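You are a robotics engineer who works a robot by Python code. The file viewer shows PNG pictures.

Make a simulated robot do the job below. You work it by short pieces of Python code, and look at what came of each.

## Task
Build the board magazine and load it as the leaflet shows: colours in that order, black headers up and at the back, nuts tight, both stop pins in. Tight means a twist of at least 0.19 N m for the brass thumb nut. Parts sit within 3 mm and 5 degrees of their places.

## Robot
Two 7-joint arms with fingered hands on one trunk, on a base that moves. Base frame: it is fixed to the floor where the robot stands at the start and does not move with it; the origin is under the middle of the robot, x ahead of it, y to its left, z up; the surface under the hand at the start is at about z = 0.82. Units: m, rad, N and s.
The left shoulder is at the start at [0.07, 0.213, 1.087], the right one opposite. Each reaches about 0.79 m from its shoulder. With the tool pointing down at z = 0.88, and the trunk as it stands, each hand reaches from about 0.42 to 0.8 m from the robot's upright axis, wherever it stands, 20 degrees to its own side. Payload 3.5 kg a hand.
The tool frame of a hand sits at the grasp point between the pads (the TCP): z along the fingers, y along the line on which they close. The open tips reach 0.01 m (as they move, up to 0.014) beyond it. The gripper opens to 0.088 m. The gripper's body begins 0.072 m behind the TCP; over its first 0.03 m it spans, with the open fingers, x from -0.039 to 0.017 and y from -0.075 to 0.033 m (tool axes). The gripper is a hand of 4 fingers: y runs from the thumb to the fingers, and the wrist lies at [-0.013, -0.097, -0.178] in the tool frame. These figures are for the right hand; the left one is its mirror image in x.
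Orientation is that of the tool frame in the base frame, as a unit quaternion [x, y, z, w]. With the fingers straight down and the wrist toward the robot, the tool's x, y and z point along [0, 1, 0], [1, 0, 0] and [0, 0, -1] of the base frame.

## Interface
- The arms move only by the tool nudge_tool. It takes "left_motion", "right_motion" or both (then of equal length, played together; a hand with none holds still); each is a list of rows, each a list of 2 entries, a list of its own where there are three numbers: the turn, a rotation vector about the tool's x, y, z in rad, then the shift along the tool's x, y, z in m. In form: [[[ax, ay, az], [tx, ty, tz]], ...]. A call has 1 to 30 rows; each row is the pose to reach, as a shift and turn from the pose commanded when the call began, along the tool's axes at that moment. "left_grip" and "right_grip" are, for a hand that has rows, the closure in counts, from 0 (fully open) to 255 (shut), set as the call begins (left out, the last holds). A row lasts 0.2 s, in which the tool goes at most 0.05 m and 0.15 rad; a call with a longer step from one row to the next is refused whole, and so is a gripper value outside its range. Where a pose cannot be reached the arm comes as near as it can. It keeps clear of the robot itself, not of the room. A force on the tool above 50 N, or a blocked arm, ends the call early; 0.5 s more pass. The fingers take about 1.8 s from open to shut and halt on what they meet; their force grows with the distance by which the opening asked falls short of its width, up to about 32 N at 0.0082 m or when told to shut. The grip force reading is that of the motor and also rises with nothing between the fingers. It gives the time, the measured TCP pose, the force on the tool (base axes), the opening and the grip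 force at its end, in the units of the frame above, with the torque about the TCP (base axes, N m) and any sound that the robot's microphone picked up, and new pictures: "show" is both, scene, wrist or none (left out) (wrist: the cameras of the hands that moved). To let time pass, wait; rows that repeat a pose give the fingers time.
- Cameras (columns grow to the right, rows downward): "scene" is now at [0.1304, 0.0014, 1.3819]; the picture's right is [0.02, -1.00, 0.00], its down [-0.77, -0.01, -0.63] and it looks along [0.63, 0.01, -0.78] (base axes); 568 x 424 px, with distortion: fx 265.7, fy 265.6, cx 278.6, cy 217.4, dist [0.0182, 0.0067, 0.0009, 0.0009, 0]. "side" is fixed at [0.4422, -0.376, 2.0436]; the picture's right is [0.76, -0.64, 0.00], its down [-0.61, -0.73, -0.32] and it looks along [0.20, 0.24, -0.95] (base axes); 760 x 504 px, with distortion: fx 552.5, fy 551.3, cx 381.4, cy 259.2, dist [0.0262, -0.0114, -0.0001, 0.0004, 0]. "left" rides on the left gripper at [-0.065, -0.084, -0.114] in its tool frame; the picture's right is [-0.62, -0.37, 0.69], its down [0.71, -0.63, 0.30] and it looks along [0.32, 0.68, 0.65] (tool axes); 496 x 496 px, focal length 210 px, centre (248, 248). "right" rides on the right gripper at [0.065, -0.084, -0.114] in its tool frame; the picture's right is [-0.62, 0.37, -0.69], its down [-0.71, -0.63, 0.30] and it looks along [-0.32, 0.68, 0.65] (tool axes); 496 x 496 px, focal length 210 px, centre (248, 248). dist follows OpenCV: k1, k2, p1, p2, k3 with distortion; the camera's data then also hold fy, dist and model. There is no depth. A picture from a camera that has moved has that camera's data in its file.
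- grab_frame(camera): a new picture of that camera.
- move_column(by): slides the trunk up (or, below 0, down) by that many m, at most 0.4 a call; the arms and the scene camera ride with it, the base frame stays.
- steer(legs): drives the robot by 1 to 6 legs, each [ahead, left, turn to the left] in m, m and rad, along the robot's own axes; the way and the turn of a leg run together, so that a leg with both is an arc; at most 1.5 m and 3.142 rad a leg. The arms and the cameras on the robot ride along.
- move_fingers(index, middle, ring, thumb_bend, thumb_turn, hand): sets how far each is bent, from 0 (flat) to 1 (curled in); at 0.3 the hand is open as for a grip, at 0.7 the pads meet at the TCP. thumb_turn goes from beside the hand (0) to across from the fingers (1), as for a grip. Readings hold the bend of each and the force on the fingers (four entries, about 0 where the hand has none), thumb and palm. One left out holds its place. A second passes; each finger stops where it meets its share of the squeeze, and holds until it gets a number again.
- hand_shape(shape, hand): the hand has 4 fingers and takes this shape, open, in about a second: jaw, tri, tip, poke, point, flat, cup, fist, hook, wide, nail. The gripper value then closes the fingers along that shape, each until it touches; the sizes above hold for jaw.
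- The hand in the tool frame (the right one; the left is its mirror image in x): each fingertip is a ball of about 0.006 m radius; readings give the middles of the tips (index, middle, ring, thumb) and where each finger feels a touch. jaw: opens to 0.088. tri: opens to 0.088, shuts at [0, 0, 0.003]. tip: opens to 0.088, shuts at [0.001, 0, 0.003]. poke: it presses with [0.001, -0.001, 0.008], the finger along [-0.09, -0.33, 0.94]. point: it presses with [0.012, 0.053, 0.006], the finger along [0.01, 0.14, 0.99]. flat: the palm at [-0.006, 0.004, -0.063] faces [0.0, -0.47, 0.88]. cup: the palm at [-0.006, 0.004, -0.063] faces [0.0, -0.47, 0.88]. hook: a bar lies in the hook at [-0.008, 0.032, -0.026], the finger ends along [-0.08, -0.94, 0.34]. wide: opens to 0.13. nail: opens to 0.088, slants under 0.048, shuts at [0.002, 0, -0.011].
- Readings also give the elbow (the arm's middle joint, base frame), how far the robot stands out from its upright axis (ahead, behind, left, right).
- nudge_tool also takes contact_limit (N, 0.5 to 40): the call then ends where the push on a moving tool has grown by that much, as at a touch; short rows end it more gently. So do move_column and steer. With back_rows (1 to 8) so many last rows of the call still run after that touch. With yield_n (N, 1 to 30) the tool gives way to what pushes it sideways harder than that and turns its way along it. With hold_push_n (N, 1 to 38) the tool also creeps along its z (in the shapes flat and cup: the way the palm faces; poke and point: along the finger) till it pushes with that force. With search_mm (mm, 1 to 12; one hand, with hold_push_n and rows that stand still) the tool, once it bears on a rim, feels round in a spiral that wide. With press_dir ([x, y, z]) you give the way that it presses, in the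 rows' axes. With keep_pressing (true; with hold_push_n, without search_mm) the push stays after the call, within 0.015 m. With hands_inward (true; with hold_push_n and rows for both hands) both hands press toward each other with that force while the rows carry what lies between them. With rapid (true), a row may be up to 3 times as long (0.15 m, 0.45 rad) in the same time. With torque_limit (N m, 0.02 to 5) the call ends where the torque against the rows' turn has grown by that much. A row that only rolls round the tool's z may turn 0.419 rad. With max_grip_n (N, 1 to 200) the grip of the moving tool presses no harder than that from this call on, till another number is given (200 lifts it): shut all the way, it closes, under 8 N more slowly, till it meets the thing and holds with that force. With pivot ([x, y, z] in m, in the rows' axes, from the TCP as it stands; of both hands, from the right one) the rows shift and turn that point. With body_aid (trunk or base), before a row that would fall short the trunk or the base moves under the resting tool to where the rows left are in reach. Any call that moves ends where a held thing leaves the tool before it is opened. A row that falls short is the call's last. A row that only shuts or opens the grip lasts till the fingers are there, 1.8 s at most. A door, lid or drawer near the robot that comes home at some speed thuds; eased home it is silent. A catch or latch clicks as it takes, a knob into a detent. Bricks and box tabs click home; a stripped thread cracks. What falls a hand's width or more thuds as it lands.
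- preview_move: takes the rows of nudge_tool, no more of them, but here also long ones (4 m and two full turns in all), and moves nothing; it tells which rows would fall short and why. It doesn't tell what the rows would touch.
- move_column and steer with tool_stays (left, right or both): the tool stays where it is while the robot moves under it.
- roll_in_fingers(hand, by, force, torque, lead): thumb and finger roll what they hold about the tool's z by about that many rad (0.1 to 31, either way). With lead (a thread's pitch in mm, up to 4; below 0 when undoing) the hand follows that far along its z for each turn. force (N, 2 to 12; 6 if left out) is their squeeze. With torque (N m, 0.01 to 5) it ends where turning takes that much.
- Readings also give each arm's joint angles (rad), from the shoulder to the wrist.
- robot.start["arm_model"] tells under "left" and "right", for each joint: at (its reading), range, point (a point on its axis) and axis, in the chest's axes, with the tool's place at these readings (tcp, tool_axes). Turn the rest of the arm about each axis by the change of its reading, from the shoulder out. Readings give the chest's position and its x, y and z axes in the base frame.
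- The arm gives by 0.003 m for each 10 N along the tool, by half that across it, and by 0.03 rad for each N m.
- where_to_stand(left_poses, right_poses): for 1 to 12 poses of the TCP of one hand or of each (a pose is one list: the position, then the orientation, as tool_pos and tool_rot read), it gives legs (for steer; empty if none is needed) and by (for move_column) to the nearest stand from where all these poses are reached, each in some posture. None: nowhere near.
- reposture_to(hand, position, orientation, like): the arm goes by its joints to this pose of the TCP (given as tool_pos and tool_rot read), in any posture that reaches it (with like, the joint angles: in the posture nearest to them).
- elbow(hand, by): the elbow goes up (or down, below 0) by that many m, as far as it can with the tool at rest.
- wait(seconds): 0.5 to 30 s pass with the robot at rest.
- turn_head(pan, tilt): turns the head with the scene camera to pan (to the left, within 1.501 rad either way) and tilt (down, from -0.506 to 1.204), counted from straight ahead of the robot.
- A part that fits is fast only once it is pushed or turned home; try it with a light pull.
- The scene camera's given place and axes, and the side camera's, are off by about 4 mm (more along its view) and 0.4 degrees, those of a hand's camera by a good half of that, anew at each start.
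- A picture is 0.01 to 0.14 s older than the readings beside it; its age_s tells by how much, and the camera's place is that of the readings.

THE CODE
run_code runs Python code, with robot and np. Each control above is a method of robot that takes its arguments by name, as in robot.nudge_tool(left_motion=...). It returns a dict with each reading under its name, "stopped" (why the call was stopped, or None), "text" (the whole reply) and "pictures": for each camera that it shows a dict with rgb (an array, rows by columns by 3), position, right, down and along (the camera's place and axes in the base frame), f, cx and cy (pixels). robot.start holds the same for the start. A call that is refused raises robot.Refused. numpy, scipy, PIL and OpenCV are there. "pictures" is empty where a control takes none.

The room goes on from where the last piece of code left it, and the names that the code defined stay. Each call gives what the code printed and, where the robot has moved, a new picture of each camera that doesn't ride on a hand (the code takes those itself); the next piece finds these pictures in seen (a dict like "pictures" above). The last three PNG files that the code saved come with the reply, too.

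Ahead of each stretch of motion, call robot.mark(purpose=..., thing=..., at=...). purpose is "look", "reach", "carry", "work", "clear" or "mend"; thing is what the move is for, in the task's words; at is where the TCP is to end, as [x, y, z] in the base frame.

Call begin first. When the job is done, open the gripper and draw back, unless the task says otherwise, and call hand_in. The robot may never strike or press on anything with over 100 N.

Request:
begin()

```text
The code runs in /workdir/runs/start0.
time: 0.0
left_tool_pos: [0.4581, 0.21, 1.2094]
left_tool_rot: [0.707, 0.707, 0.0, 0.0]
left_wrist_force: [-0.2, -0.2, -0.3]
left_wrist_torque: [0.02, 0.01, 0.01]
left_gripper_width: 0.0876
left_finger_force: 0.0
left_shape: jaw
left_bend: [0.3, 0.3, 0.3, 0.3, 0.97]
left_finger forces: [0.0, 0.1, 0.1, 0.0, 0.1, 0.0]
left_fingertips: [[-0.005, 0.0491, 0.0022], [0.0085, 0.0495, 0.0026], [0.0227, 0.0501, 0.0008], [-0.0002, -0.0498, 0.0003]]
left_joint angles: [2.965, 0.524, 0.866, 1.646, 1.248, -0.606, -0.578]
left_elbow: [0.1357, 0.3421, 1.3463]
right_tool_pos: [0.5226, -0.208, 1.1533]
right_tool_rot: [0.707, 0.708, -0.001, 0.0]
right_wrist_force: [-0.4, -1.0, 0.2]
right_wrist_torque: [0.03, -0.01, -0.02]
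right_gripper_width: 0.0877
right_finger_force: 0.0
right_shape: jaw
right_bend: [0.3, 0.3, 0.3, 0.3, 0.97]
right_finger forces: [0.0, 0.1, 0.0, 0.0, 0.0, 0.1]
right_fingertips: [[0.0054, 0.0496, 0.0016], [-0.0087, 0.0503, 0.0029], [-0.0233, 0.0505, 0.0], [0.0, -0.0497, 0.0011]]
right_joint angles: [2.965, 0.293, 0.391, 1.682, 0.602, -0.618, -0.309]
right_elbow: [0.1483, -0.2881, 1.3658]
trunk travel left (down, up): [-0.65, 0.19]
robot x, y, heading: [0.001, -0.0029, 0.001]
stands out: [0.586, 0.265, 0.419, 0.356]
chest position: [0.0025, 0.0013, 1.0861]
chest axes: [[1.0, 0.0, -0.0023], [0.0, 1.0, -0.0001], [0.0023, 0.0001, 1.0]]
head pan, tilt: [0.016, 0.885]
at 0 s; pictures: scene, side
```

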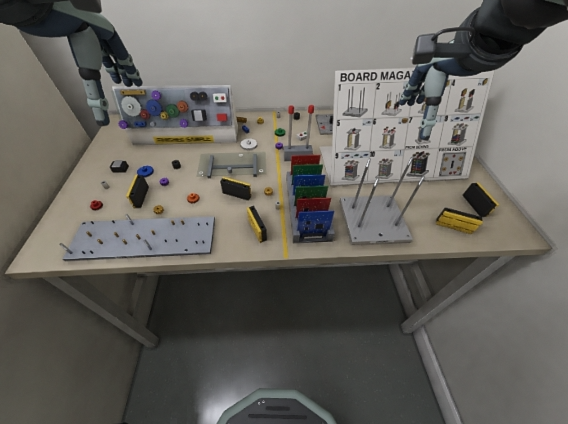

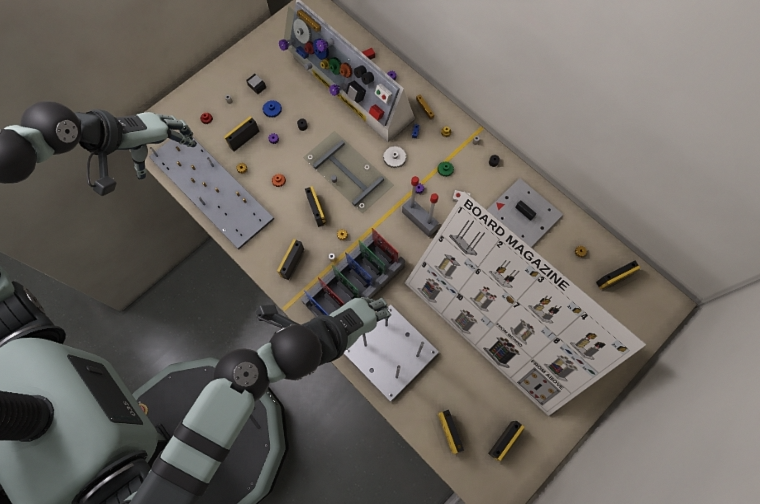

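```python
import numpy as np, cv2
from PIL import Image
print(robot.start.keys())
print(robot.start['arm_model'])
P={}
for c in ['scene','side','left','right']:
    r=robot.grab_frame(camera=c)
    print(r.keys())
    p=r['pictures'][c]
    P[c]=p
    print({k:v for k,v in p.items() if k!='rgb'})
def save(p,name,box=None,s=3):
    im=Image.fromarray(p['rgb'] if isinstance(p,dict) else p)
    if box: im=im.crop(box)
    im=im.resize((int(im.width*s),int(im.height*s)),Image.LANCZOS)
    im.save(name)
save(P['side'],'a.png',(390,160,660,430),4)
save(P['right'],'b.png',None,2)
save(P['left'],'c.png',None,2)
```

```text
dict_keys(['stopped', 'text', 'time', 'left_tool_pos', 'left_tool_rot', 'left_wrist_force', 'left_wrist_torque', 'left_gripper_width', 'left_finger_force', 'left_shape', 'left_bend', 'left_finger forces', 'left_fingertips', 'left_joint angles', 'left_elbow', 'right_tool_pos', 'right_tool_rot', 'right_wrist_force', 'right_wrist_torque', 'right_gripper_width', 'right_finger_force', 'right_shape', 'right_bend', 'right_finger forces', 'right_fingertips', 'right_joint angles', 'right_elbow', 'trunk travel left (down, up)', 'robot x, y, heading', 'stands out', 'chest position', 'chest axes', 'head pan, tilt', 'pictures', 'arm_model'])
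{'left': {'at': [2.96444, 0.5236, 0.86568, 1.64619, 1.24774, -0.60633, -0.5777], 'range': [[-1.15192, 2.96706], [-0.40143, 2.56563], [-2.56563, 2.56563], [0.03491, 2.51327], [-1.46608, 1.46608], [-2.00713, 2.00713], [-3.00197, 3.00197]], 'point': [[0.0675, 0.1452, 0.0003], [0.0675, 0.2127, 0.0003], [0.0808, 0.257, 0.0759], [0.1323, 0.3412, 0.2596], [0.2913, 0.2, 0.3285], [0.3548, 0.2226, 0.302], [0.388, 0.2226, 0.2582]], 'axis': [[0.0, -1.0, -0.0001], [-0.9848, 0.0, 0.1739], [-0.1506, -0.4999, -0.8529], [0.6936, 0.5614, -0.4515], [0.2033, 0.4487, 0.8702], [0.4352, -0.8376, 0.3302], [-0.6049, -0.0003, 0.7963]], 'slides': [False, False, False, False, False, False, False], 'tcp': [0.4523, 0.21, 0.1246], 'tool_axes': [[-0.0004, 1.0, 0.0001], [1.0, 0.0004, 0.0038], [0.0038, 0.0001, -1.0]]}, 'right': {'at': [2.96549, 0.29409, 0.3906, 1.68285, 0.60179, -0.6175, -0.3084], 'range': [[-1.15192, 2.96706], [-0.40143, 2.56563], [-2.56563, 2.56563], [0.03491, 2.51327], [-1.46608, 1.46608], [-2.00713, 2.00713], [-3.00197, 3.00197]], 'point': [[0.0675, -0.1456, 0.0003], [0.0675, -0.213, 0.0003], [0.0821, -0.2387, 0.0837], [0.1432, -0.2881, 0.277], [0.3516, -0.2078, 0.2692], [0.4191, -0.2205, 0.2464], [0.4523, -0.2205, 0.2026]], 'axis': [[0.0, -1.0, -0.0001], [0.9849, 0.0, -0.1729], [0.1655, -0.2899, 0.9426], [-0.3287, 0.885, 0.3299], [-0.2685, 0.2473, -0.931], [-0.2417, -0.9529, -0.1834], [0.6048, 0.0, -0.7964]], 'slides': [False, False, False, False, False, False, False], 'tcp': [0.5166, -0.2079, 0.069], 'tool_axes': [[0.0, 1.0, -0.0001], [1.0, 0.0, 0.0037], [0.0037, -0.0001, -1.0]]}}
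dict_keys(['stopped', 'text', 'taken', 'pictures'])
{'position': array([0.1304, 0.0014, 1.3819]), 'right': array([ 1.590e-02, -9.999e-01,  1.000e-04]), 'down': array([-0.7749, -0.0124, -0.632 ]), 'along': array([ 0.6319,  0.01  , -0.775 ]), 'f': 265.7, 'cx': 278.6, 'cy': 217.4, 'fy': 265.6, 'dist': array([0.0182, 0.0067, 0.0009, 0.0009, 0.    ]), 'model': 'radial', 'age_s': 0.044}
dict_keys(['stopped', 'text', 'taken', 'pictures'])
{'position': array([ 0.4422, -0.376 ,  2.0436]), 'right': array([ 0.7645, -0.6446,  0.    ]), 'down': array([-0.6117, -0.7255, -0.3155]), 'along': array([ 0.2034,  0.2412, -0.9489]), 'f': 552.5, 'cx': 381.4, 'cy': 259.2, 'fy': 551.3, 'dist': array([ 0.0262, -0.0114, -0.0001,  0.0004,  0.    ]), 'model': 'radial', 'age_s': 0.074}
dict_keys(['stopped', 'text', 'taken', 'pictures'])
{'position': array([0.3731, 0.1463, 1.3247]), 'right': array([-0.3694, -0.6204, -0.6919]), 'down': array([-0.63  ,  0.7145, -0.3043]), 'along': array([ 0.6832,  0.3234, -0.6548]), 'f': 210.1, 'cx': 248.0, 'cy': 248.0, 'age_s': 0.042}
dict_keys(['stopped', 'text', 'taken', 'pictures'])
{'position': array([ 0.4388, -0.142 ,  1.2665]), 'right': array([ 0.3684, -0.62  ,  0.6927]), 'down': array([-0.6306, -0.7142, -0.3039]), 'along': array([ 0.6831, -0.3248, -0.6541]), 'f': 210.1, 'cx': 248.0, 'cy': 248.0, 'age_s': 0.026}
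at 0 s; pictures: a.png, b.png, c.png
```

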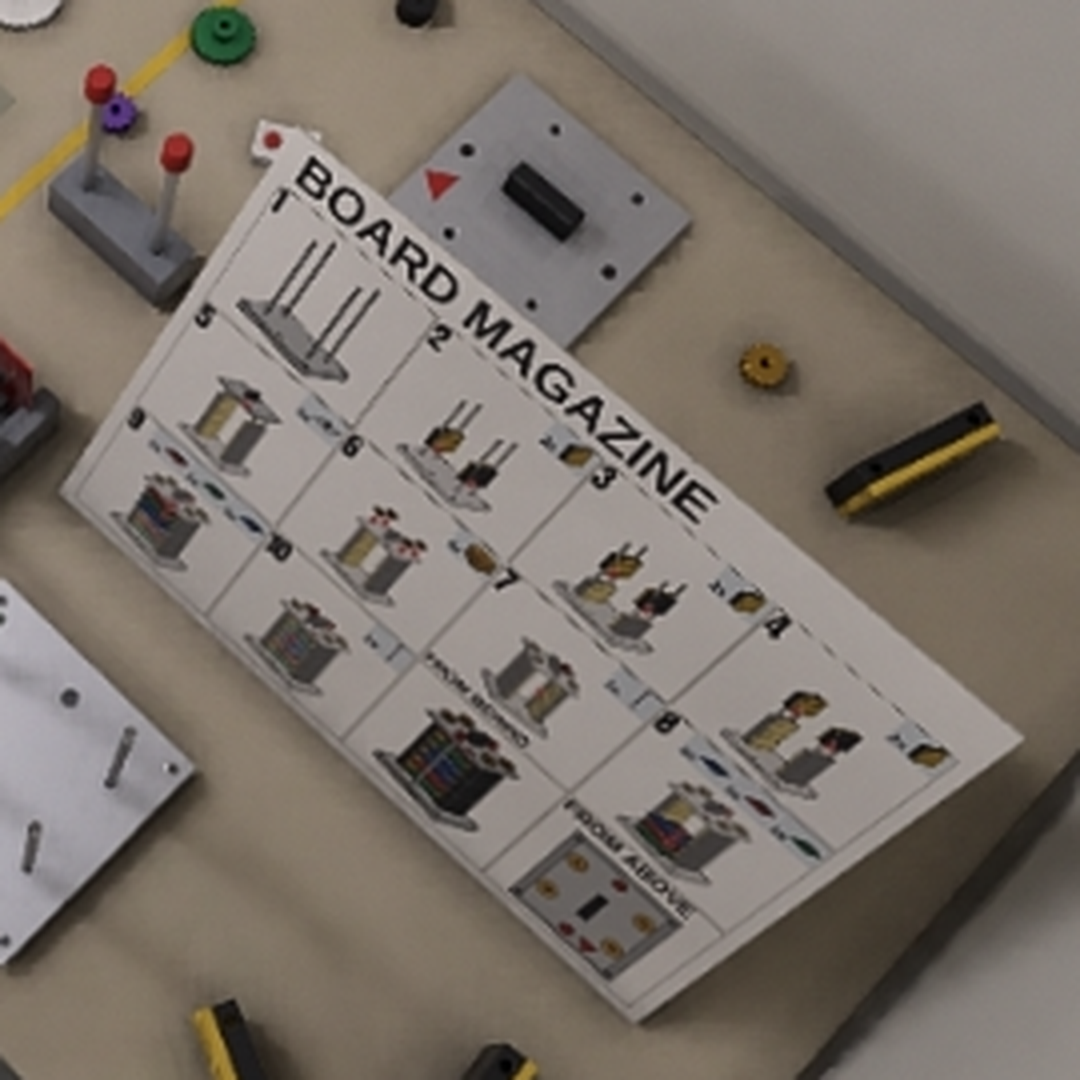

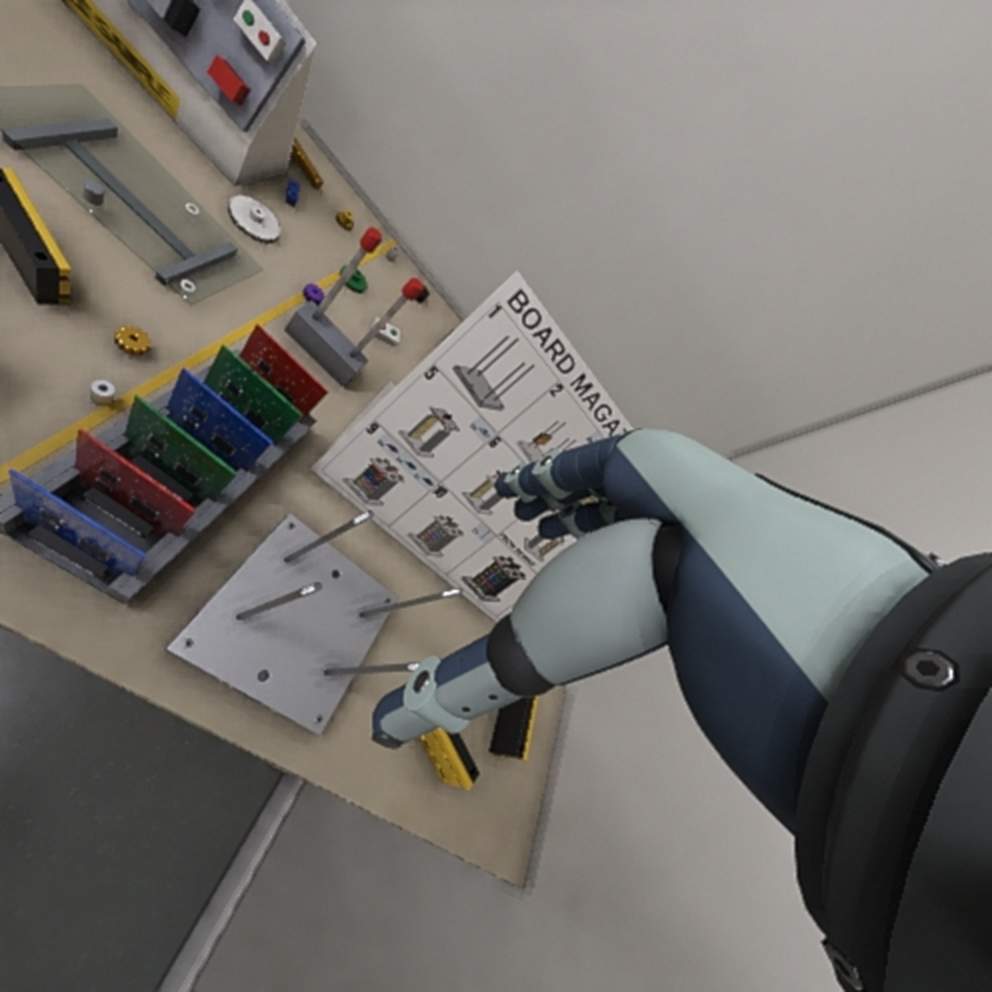

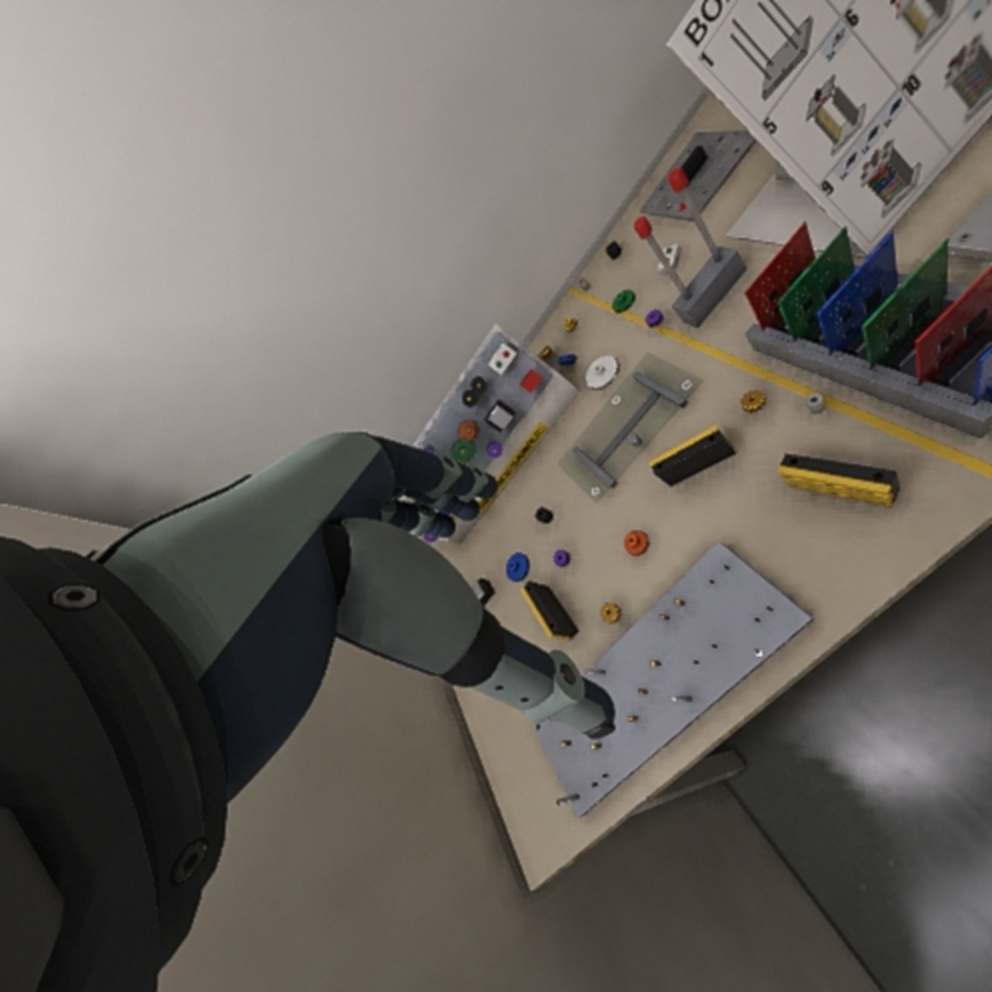

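```python
save(P['scene'],'a.png',(260,55,510,265),5)
save(P['scene'],'b.png',(0,75,300,285),4)
save(P['side'],'c.png',(130,0,520,330),3)
```

```text
at 0 s; pictures: a.png, b.png, c.png
```

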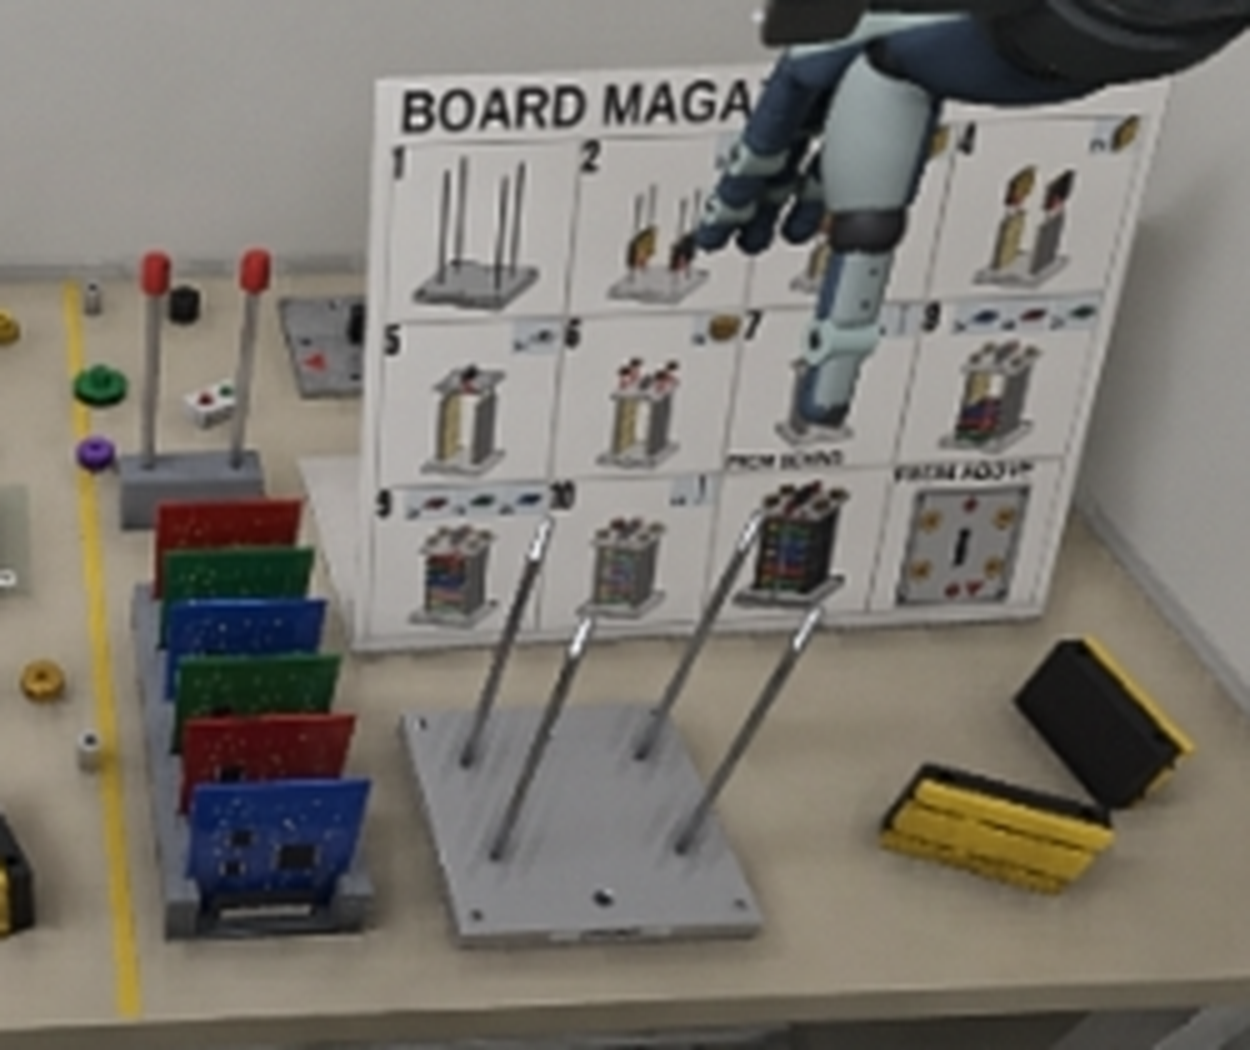

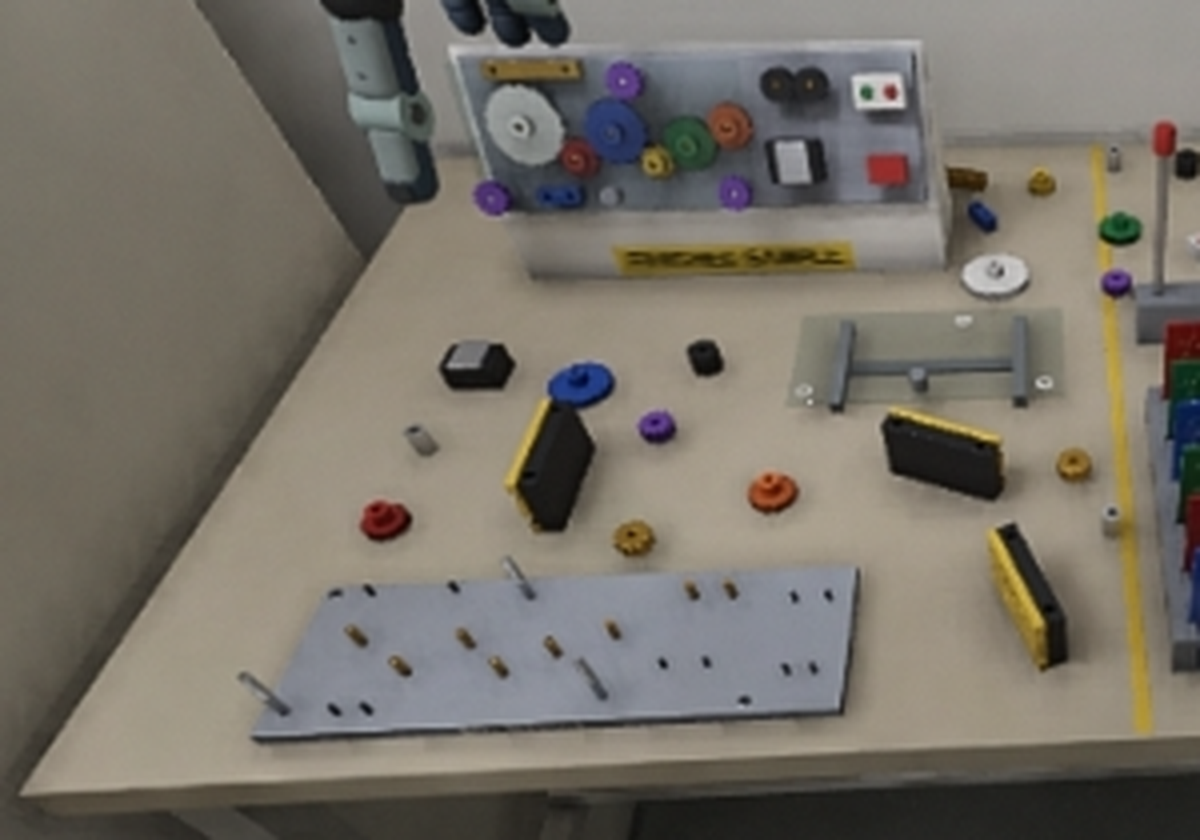

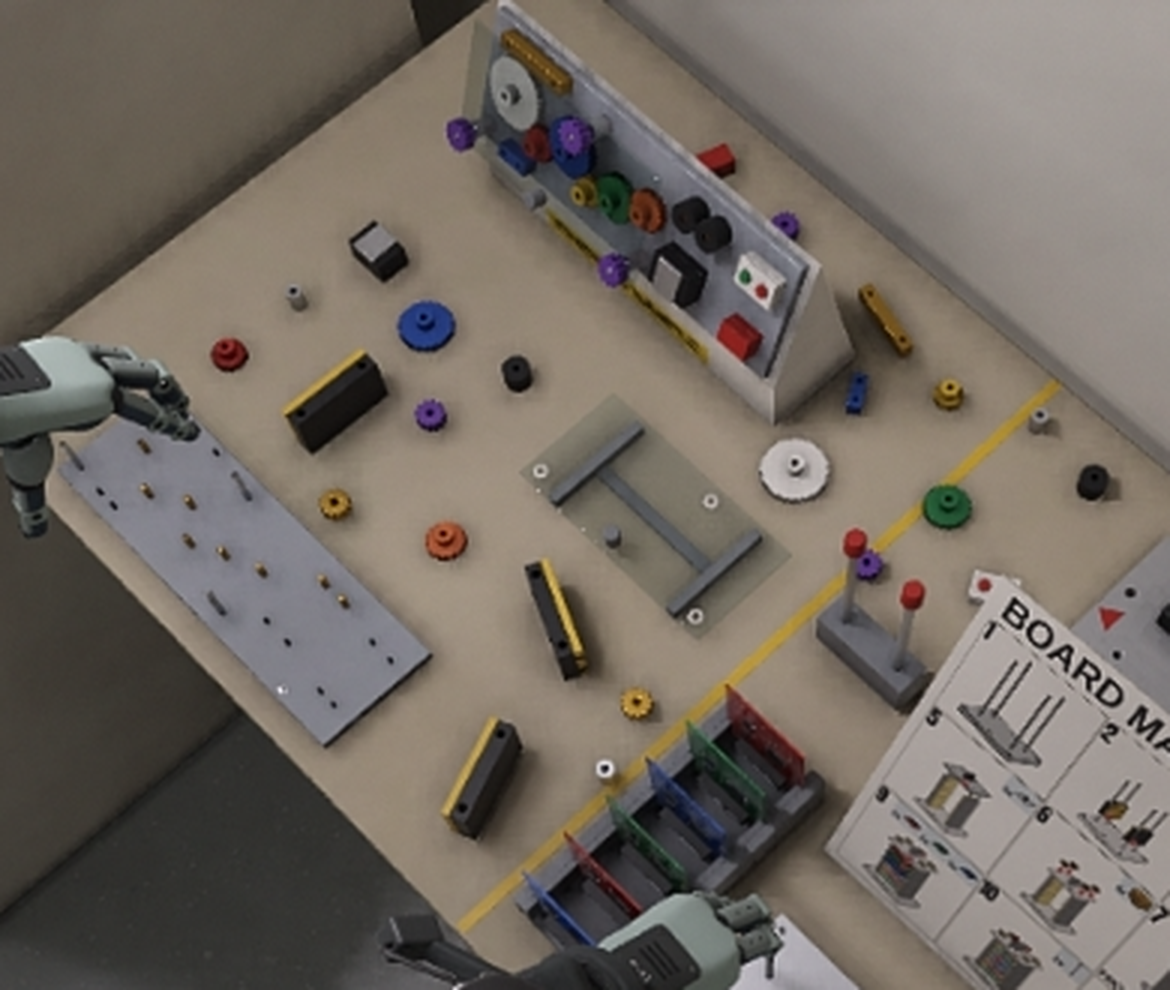

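```python
from scipy.spatial.transform import Rotation as Rot
from PIL import ImageDraw
def Kd(p):
    K=np.array([[p['f'],0,p['cx']],[0,p.get('fy',p['f']),p['cy']],[0,0,1.]])
    d=np.array(p.get('dist',np.zeros(5)),float)
    return K,d
def Rc(p):
    R=np.array([p['right'],p['down'],p['along']],float)
    u,s,vt=np.linalg.svd(R); return u@vt
def ray(p,uv):
    K,d=Kd(p)
    x=cv2.undistortPoints(np.array([[uv]],float),K,d)[0,0]
    v=Rc(p).T@np.array([x[0],x[1],1.]); return np.array(p['position'],float),v/np.linalg.norm(v)
def onz(p,uv,z):
    o,v=ray(p,uv); return o+v*(z-o[2])/v[2]
def proj(p,X):
    X=np.atleast_2d(np.array(X,float)); K,d=Kd(p)
    c=(X-np.array(p['position']))@Rc(p).T
    x=c[:,0]/c[:,2]; y=c[:,1]/c[:,2]; r2=x*x+y*y
    k=1+d[0]*r2+d[1]*r2**2+d[4]*r2**3
    xd=x*k+2*d[2]*x*y+d[3]*(r2+2*x*x); yd=y*k+d[2]*(r2+2*y*y)+2*d[3]*x*y
    o=np.stack([K[0,0]*xd+K[0,2],K[1,1]*yd+K[1,2]],1); o[c[:,2]<=0]=-1e4
    return o
def tri(*obs):
    A=np.zeros((3,3));b=np.zeros(3);rs=[]
    for p,uv in obs:
        o,v=ray(p,uv);M=np.eye(3)-np.outer(v,v);A+=M;b+=M@o;rs.append((o,M))
    X=np.linalg.solve(A,b)
    return X,[round(float(np.linalg.norm(M@(X-o))*1000),1) for o,M in rs]
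def ortho(p,x0,x1,y0,y1,z,res=0.001,grid=0.05):
    xs=np.arange(x1,x0,-res); ys=np.arange(y1,y0,-res)
    YY,XX=np.meshgrid(ys,xs)
    uv=proj(p,np.stack([XX.ravel(),YY.ravel(),np.full(XX.size,z)],1)).reshape(XX.shape+(2,)).astype(np.float32)
    im=Image.fromarray(cv2.remap(p['rgb'],uv[...,0],uv[...,1],cv2.INTER_CUBIC))
    if grid:
        d=ImageDraw.Draw(im,'RGBA')
        for x in np.arange(np.ceil(x0/grid)*grid,x1,grid):
            r=(x1-x)/res; d.line([(0,r),(im.width,r)],fill=(0,255,255,70)); d.text((2,r),'%.3f'%x,fill=(255,255,0,255))
        for y in np.arange(np.ceil(y0/grid)*grid,y1,grid):
            c=(y1-y)/res; d.line([(c,0),(c,im.height)],fill=(0,255,255,70)); d.text((c+1,2),'%.3f'%y,fill=(255,255,0,255))
    return im
ortho(P['side'],0.35,1.15,-0.7,0.7,0.82).save('a.png')
ortho(P['scene'],0.35,1.15,-0.7,0.7,0.82).save('b.png')
```

```text
at 0 s; pictures: a.png, b.png
```

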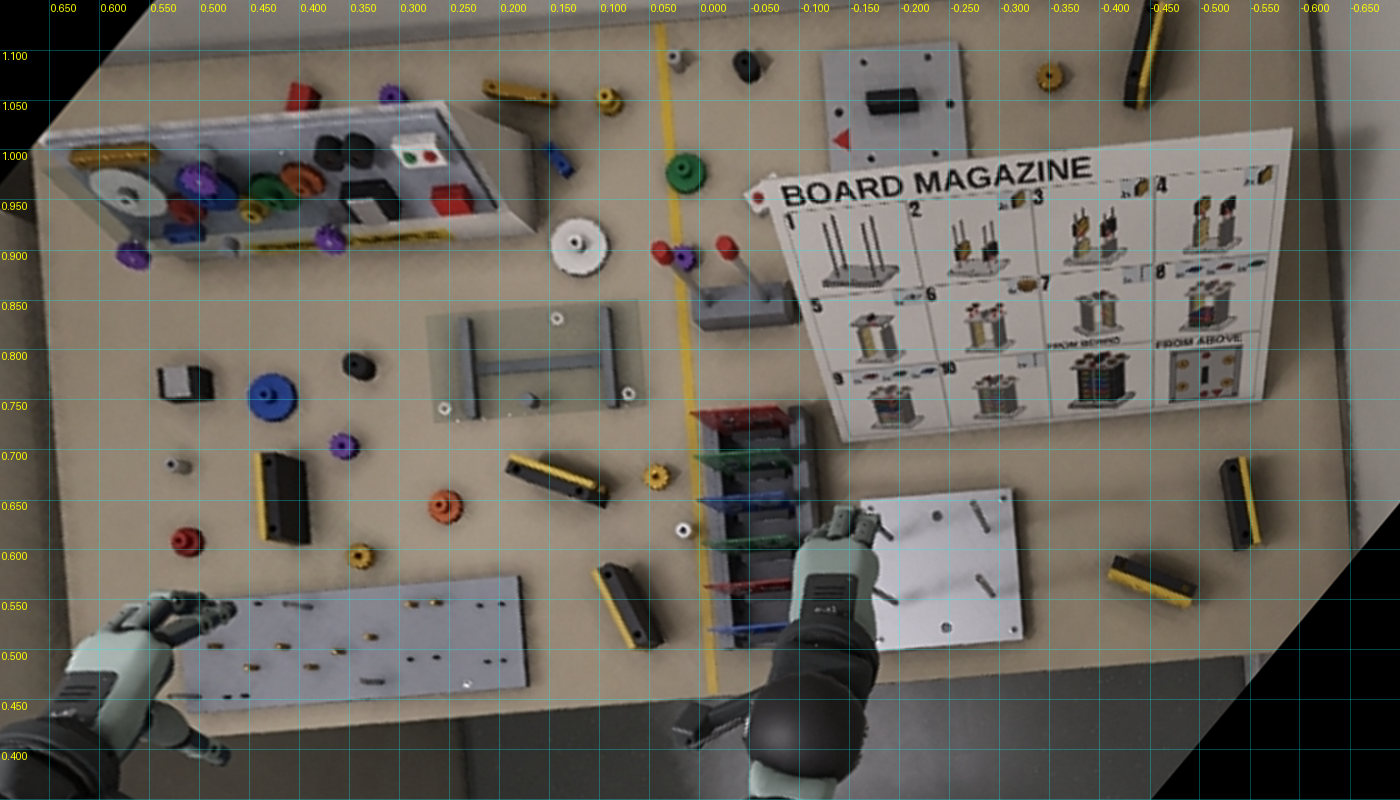

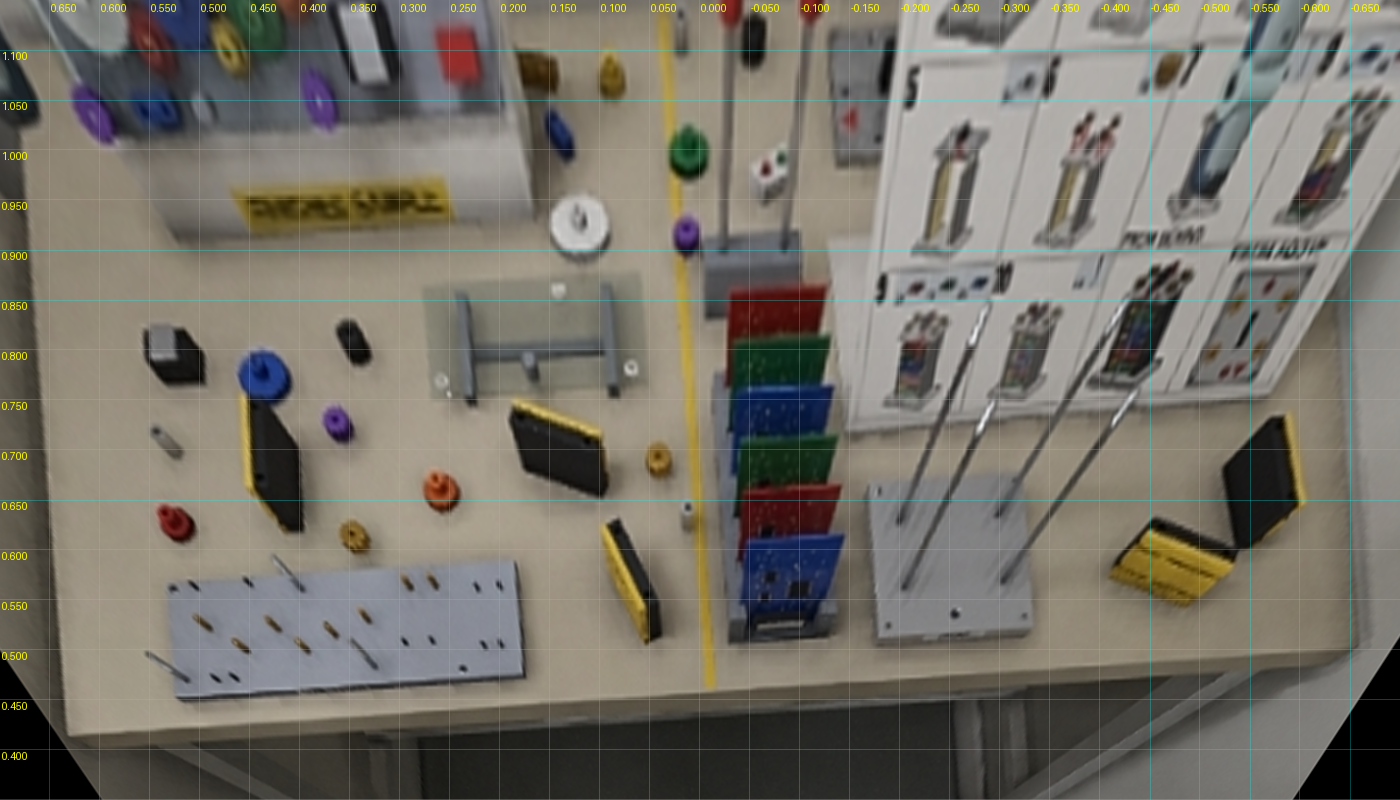

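```python
np.set_printoptions(precision=4,suppress=True,linewidth=160)
sc,sd,pl,pr=P['scene'],P['side'],P['left'],P['right']
def c2(box,s,uv): return (box[0]+(uv[0]+.5)/s-.5, box[1]+(uv[1]+.5)/s-.5)
A=lambda u,v:c2((260,55),5,(u,v)); B=lambda u,v:c2((390,160),4,(u,v)); Rr=lambda u,v:c2((0,0),2,(u,v))
print('TL',tri((sc,A(378,80)),(sd,B(310,138)),(pr,Rr(516,271)),(pl,Rr(668,42))))
print('TR',tri((sc,A(1168,70)),(sd,B(1022,738))))
print('BL',tri((sc,A(353,648)),(sd,B(60,490)),(pr,Rr(314,466))))
print('BR',tri((sc,A(1043,613)),(sd,B(640,1020))))
print('pin1',tri((sc,A(155,260)),(sd,B(100,76)),(pr,Rr(373,234)),(pl,Rr(641,222))))
print('pin2',tri((sc,A(256,257)),(sd,B(177,146)),(pr,Rr(415,285)),(pl,Rr(677,175))))
for a,b in [((545,517),(370,514)),((585,618),(318,587)),((755,513),(458,592))]:
    print('rod',tri((sc,A(*a)),(pr,Rr(*b))))
for a,b in [((467,765),(288,560)),((495,857),(238,617)),((640,757),(361,613)),((682,851),(325,671))]:
    print('rodfoot',tri((sc,A(*a)),(pr,Rr(*b))))
print('basefront',tri((sc,(275,389)),(sd,(255,400))), onz(sc,(275,389),0.25))
save(sd,'a.png',(0,240,400,504),3)
save(pr,'b.png',(130,130,330,330),6)
save(pl,'c.png',(300,0,496,200),6)
```

```text
TL (array([ 0.8574, -0.1332,  1.0839]), [4.7, 3.9, 3.8, 1.6])
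TR (array([ 0.8984, -0.5489,  1.0757]), [3.3, 3.3])
BL (array([ 0.7064, -0.1435,  0.8316]), [2.0, 0.9, 2.1])
BR (array([ 0.7499, -0.5618,  0.828 ]), [1.3, 1.3])
pin1 (array([ 0.831 , -0.0205,  1.0005]), [5.1, 2.3, 3.7, 3.6])
pin2 (array([ 0.8353, -0.0764,  0.9996]), [5.8, 2.4, 3.6, 4.3])
rod (array([ 0.596 , -0.1878,  1.0164]), [2.5, 2.5])
rod (array([ 0.538 , -0.194 ,  1.0115]), [2.3, 2.3])
rod (array([ 0.5985, -0.2762,  1.0185]), [1.3, 1.3])
rodfoot (array([ 0.6018, -0.1908,  0.8483]), [1.5, 1.5])
rodfoot (array([ 0.5371, -0.1933,  0.8524]), [1.3, 1.3])
rodfoot (array([ 0.6071, -0.2813,  0.851 ]), [0.2, 0.2])
rodfoot (array([ 0.5447, -0.2866,  0.8504]), [0.4, 0.4])
basefront (array([ 0.2409, -0.0052,  0.279 ]), [27.2, 27.2]) [0.2611 0.0166 0.25  ]
at 0 s; pictures: a.png, b.png, c.png
```

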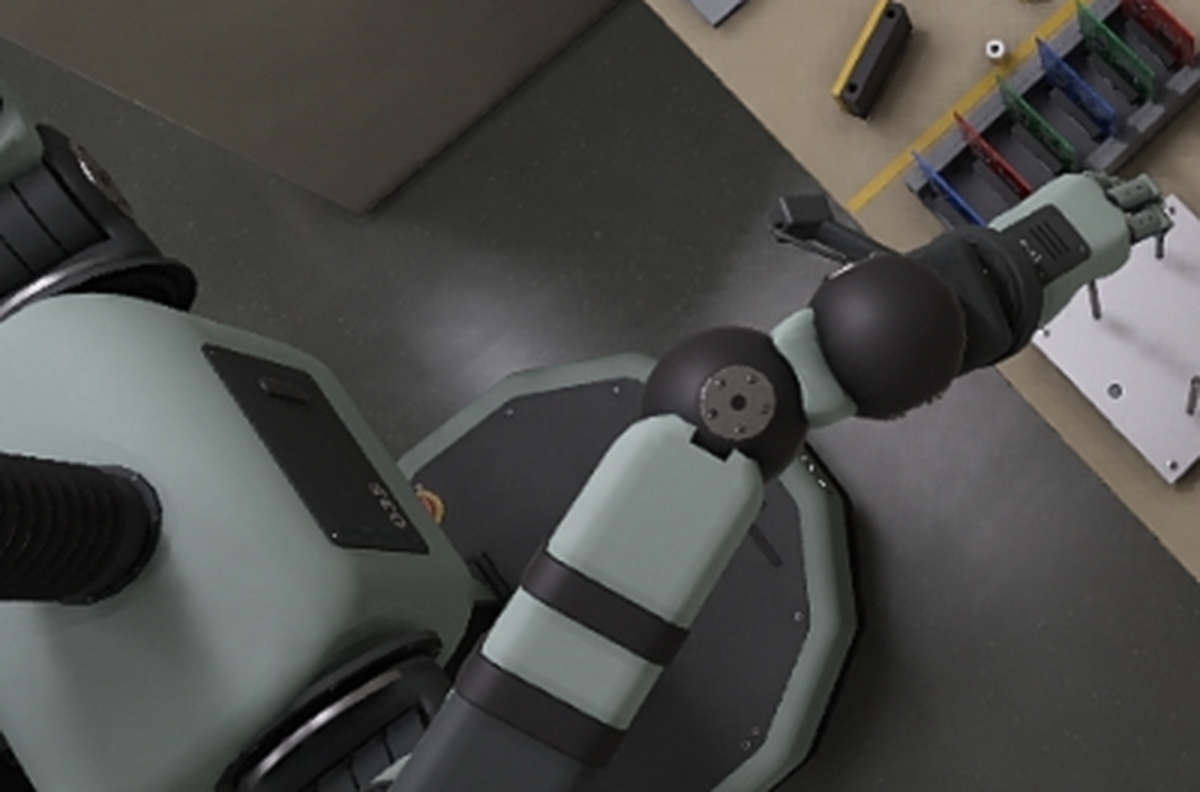

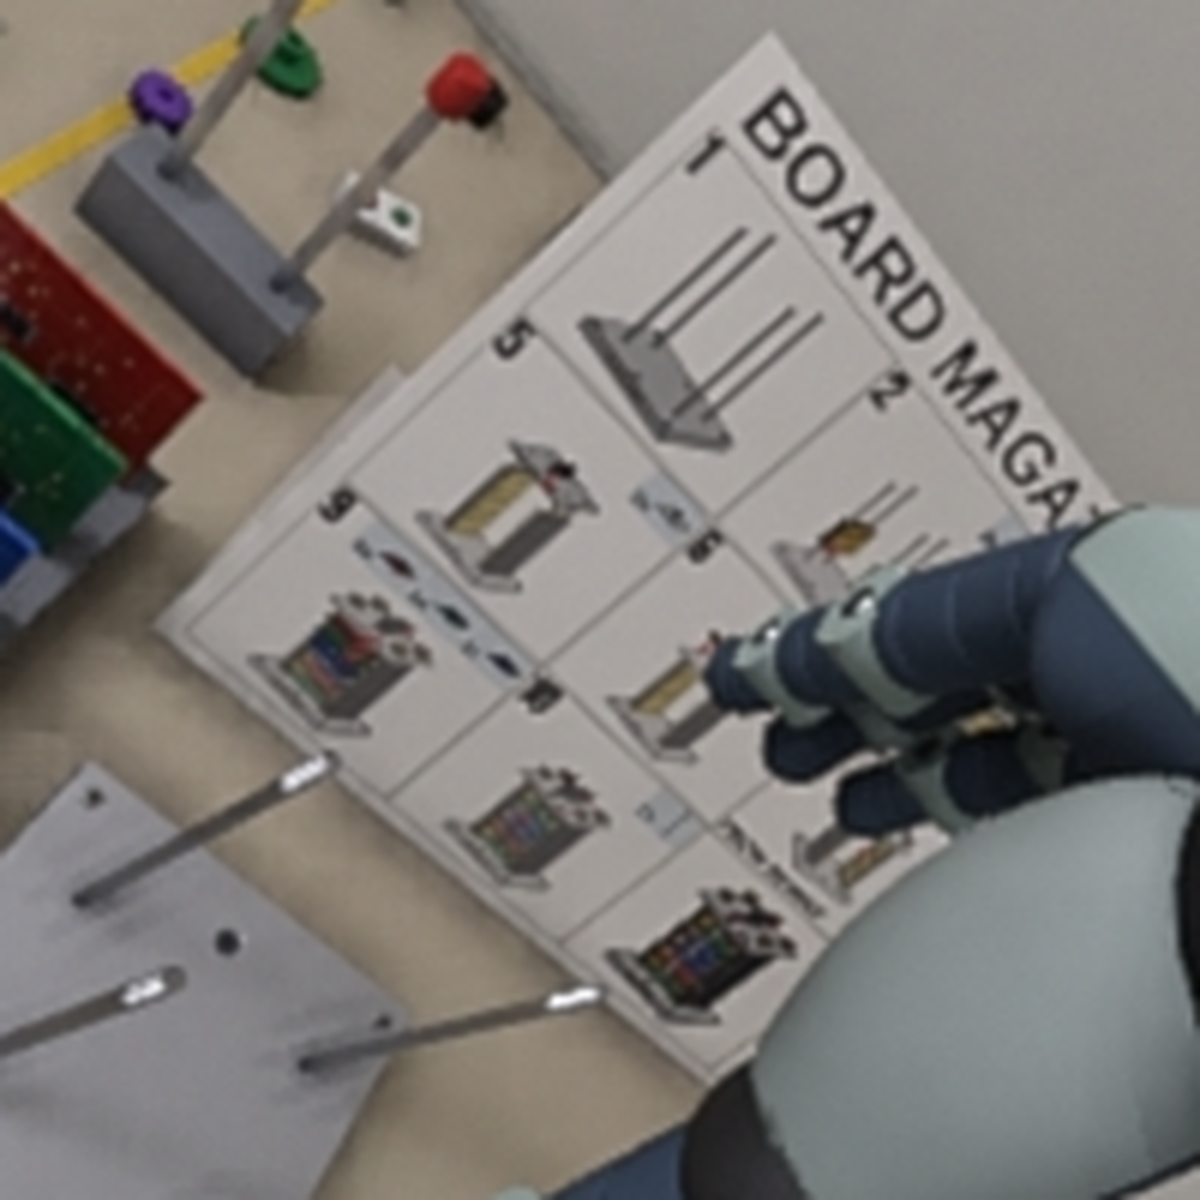

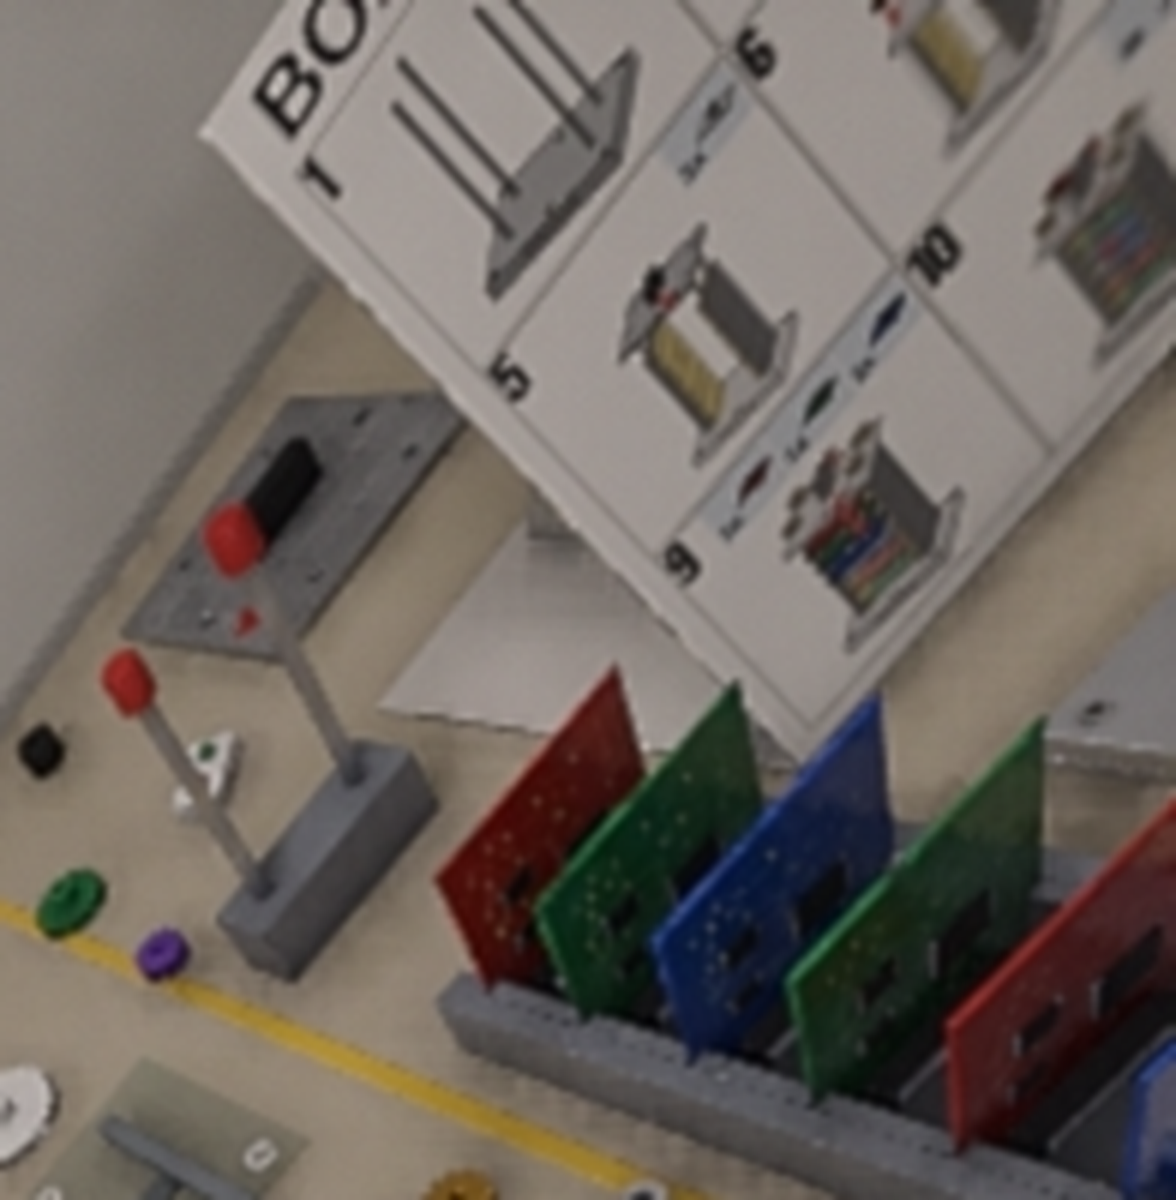

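```python
C=lambda u,v:c2((0,240),3,(u,v))
for nm,uv in [('panelTL',(205,346)),('panelTR',(335,546)),('panelBL',(305,372)),('panelBR',(427,552)),('chest bottom R',(472,590)),('chest L',(330,360)),('neck',(110,535)),('estop',(428,505)),('col',(485,555))]:
    print(nm,[onz(sd,C(*uv),z).round(3) for z in (1.2,1.1,1.0,0.9,0.8,0.3)])
q=[0.7071,0.7071,0,0]
for pos in ([1.09,-0.44,0.87],[1.07,-0.35,0.84],[1.04,-0.195,0.86]):
    r=robot.where_to_stand(right_poses=[pos+q]); print(r['text'])
save(sd,'a.png',(90,330,230,470),8)
```

```text
panelTL [array([0.162, 0.027, 1.2  ]), array([0.129, 0.075, 1.1  ]), array([0.096, 0.122, 1.   ]), array([0.063, 0.17 , 0.9  ]), array([0.03 , 0.218, 0.8  ]), array([-0.136,  0.457,  0.3  ])]
panelTR [array([ 0.161, -0.099,  1.2  ]), array([ 0.128, -0.066,  1.1  ]), array([ 0.094, -0.033,  1.   ]), array([ 0.061, -0.001,  0.9  ]), array([0.028, 0.032, 0.8  ]), array([-0.139,  0.196,  0.3  ])]
panelBL [array([ 0.194, -0.017,  1.2  ]), array([0.164, 0.026, 1.1  ]), array([0.135, 0.068, 1.   ]), array([0.105, 0.111, 0.9  ]), array([0.076, 0.154, 0.8  ]), array([-0.071,  0.366,  0.3  ])]
panelBR [array([ 0.193, -0.13 ,  1.2  ]), array([ 0.164, -0.101,  1.1  ]), array([ 0.134, -0.072,  1.   ]), array([ 0.105, -0.043,  0.9  ]), array([ 0.075, -0.014,  0.8  ]), array([-0.072,  0.132,  0.3  ])]
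chest bottom R [array([ 0.2  , -0.159,  1.2  ]), array([ 0.172, -0.133,  1.1  ]), array([ 0.143, -0.108,  1.   ]), array([ 0.114, -0.082,  0.9  ]), array([ 0.086, -0.056,  0.8  ]), array([-0.058,  0.072,  0.3  ])]
chest L [array([ 0.206, -0.02 ,  1.2  ]), array([0.178, 0.023, 1.1  ]), array([0.15 , 0.065, 1.   ]), array([0.122, 0.107, 0.9  ]), array([0.094, 0.149, 0.8  ]), array([-0.045,  0.361,  0.3  ])]
neck [array([ 0.081, -0.024,  1.2  ]), array([0.038, 0.017, 1.1  ]), array([-0.004,  0.059,  1.   ]), array([-0.047,  0.101,  0.9  ]), array([-0.09 ,  0.142,  0.8  ]), array([-0.304,  0.351,  0.3  ])]
estop [array([ 0.206, -0.112,  1.2  ]), array([ 0.178, -0.08 ,  1.1  ]), array([ 0.15 , -0.049,  1.   ]), array([ 0.122, -0.018,  0.9  ]), array([0.093, 0.014, 0.8  ]), array([-0.047,  0.17 ,  0.3  ])]
col [array([ 0.214, -0.15 ,  1.2  ]), array([ 0.187, -0.123,  1.1  ]), array([ 0.16 , -0.096,  1.   ]), array([ 0.133, -0.069,  0.9  ]), array([ 0.106, -0.042,  0.8  ]), array([-0.029,  0.092,  0.3  ])]
legs: [[0.45, -0.15, 0.0], [0.0, 0.0, 0.262]]
by: 0.1
legs: [[0.45, 0.0, 0.0], [0.0, 0.0, 0.262]]
by: 0.1
legs: [[0.45, 0.15, 0.0]]
by: 0.0
at 0 s; pictures: scene, side, a.png
```

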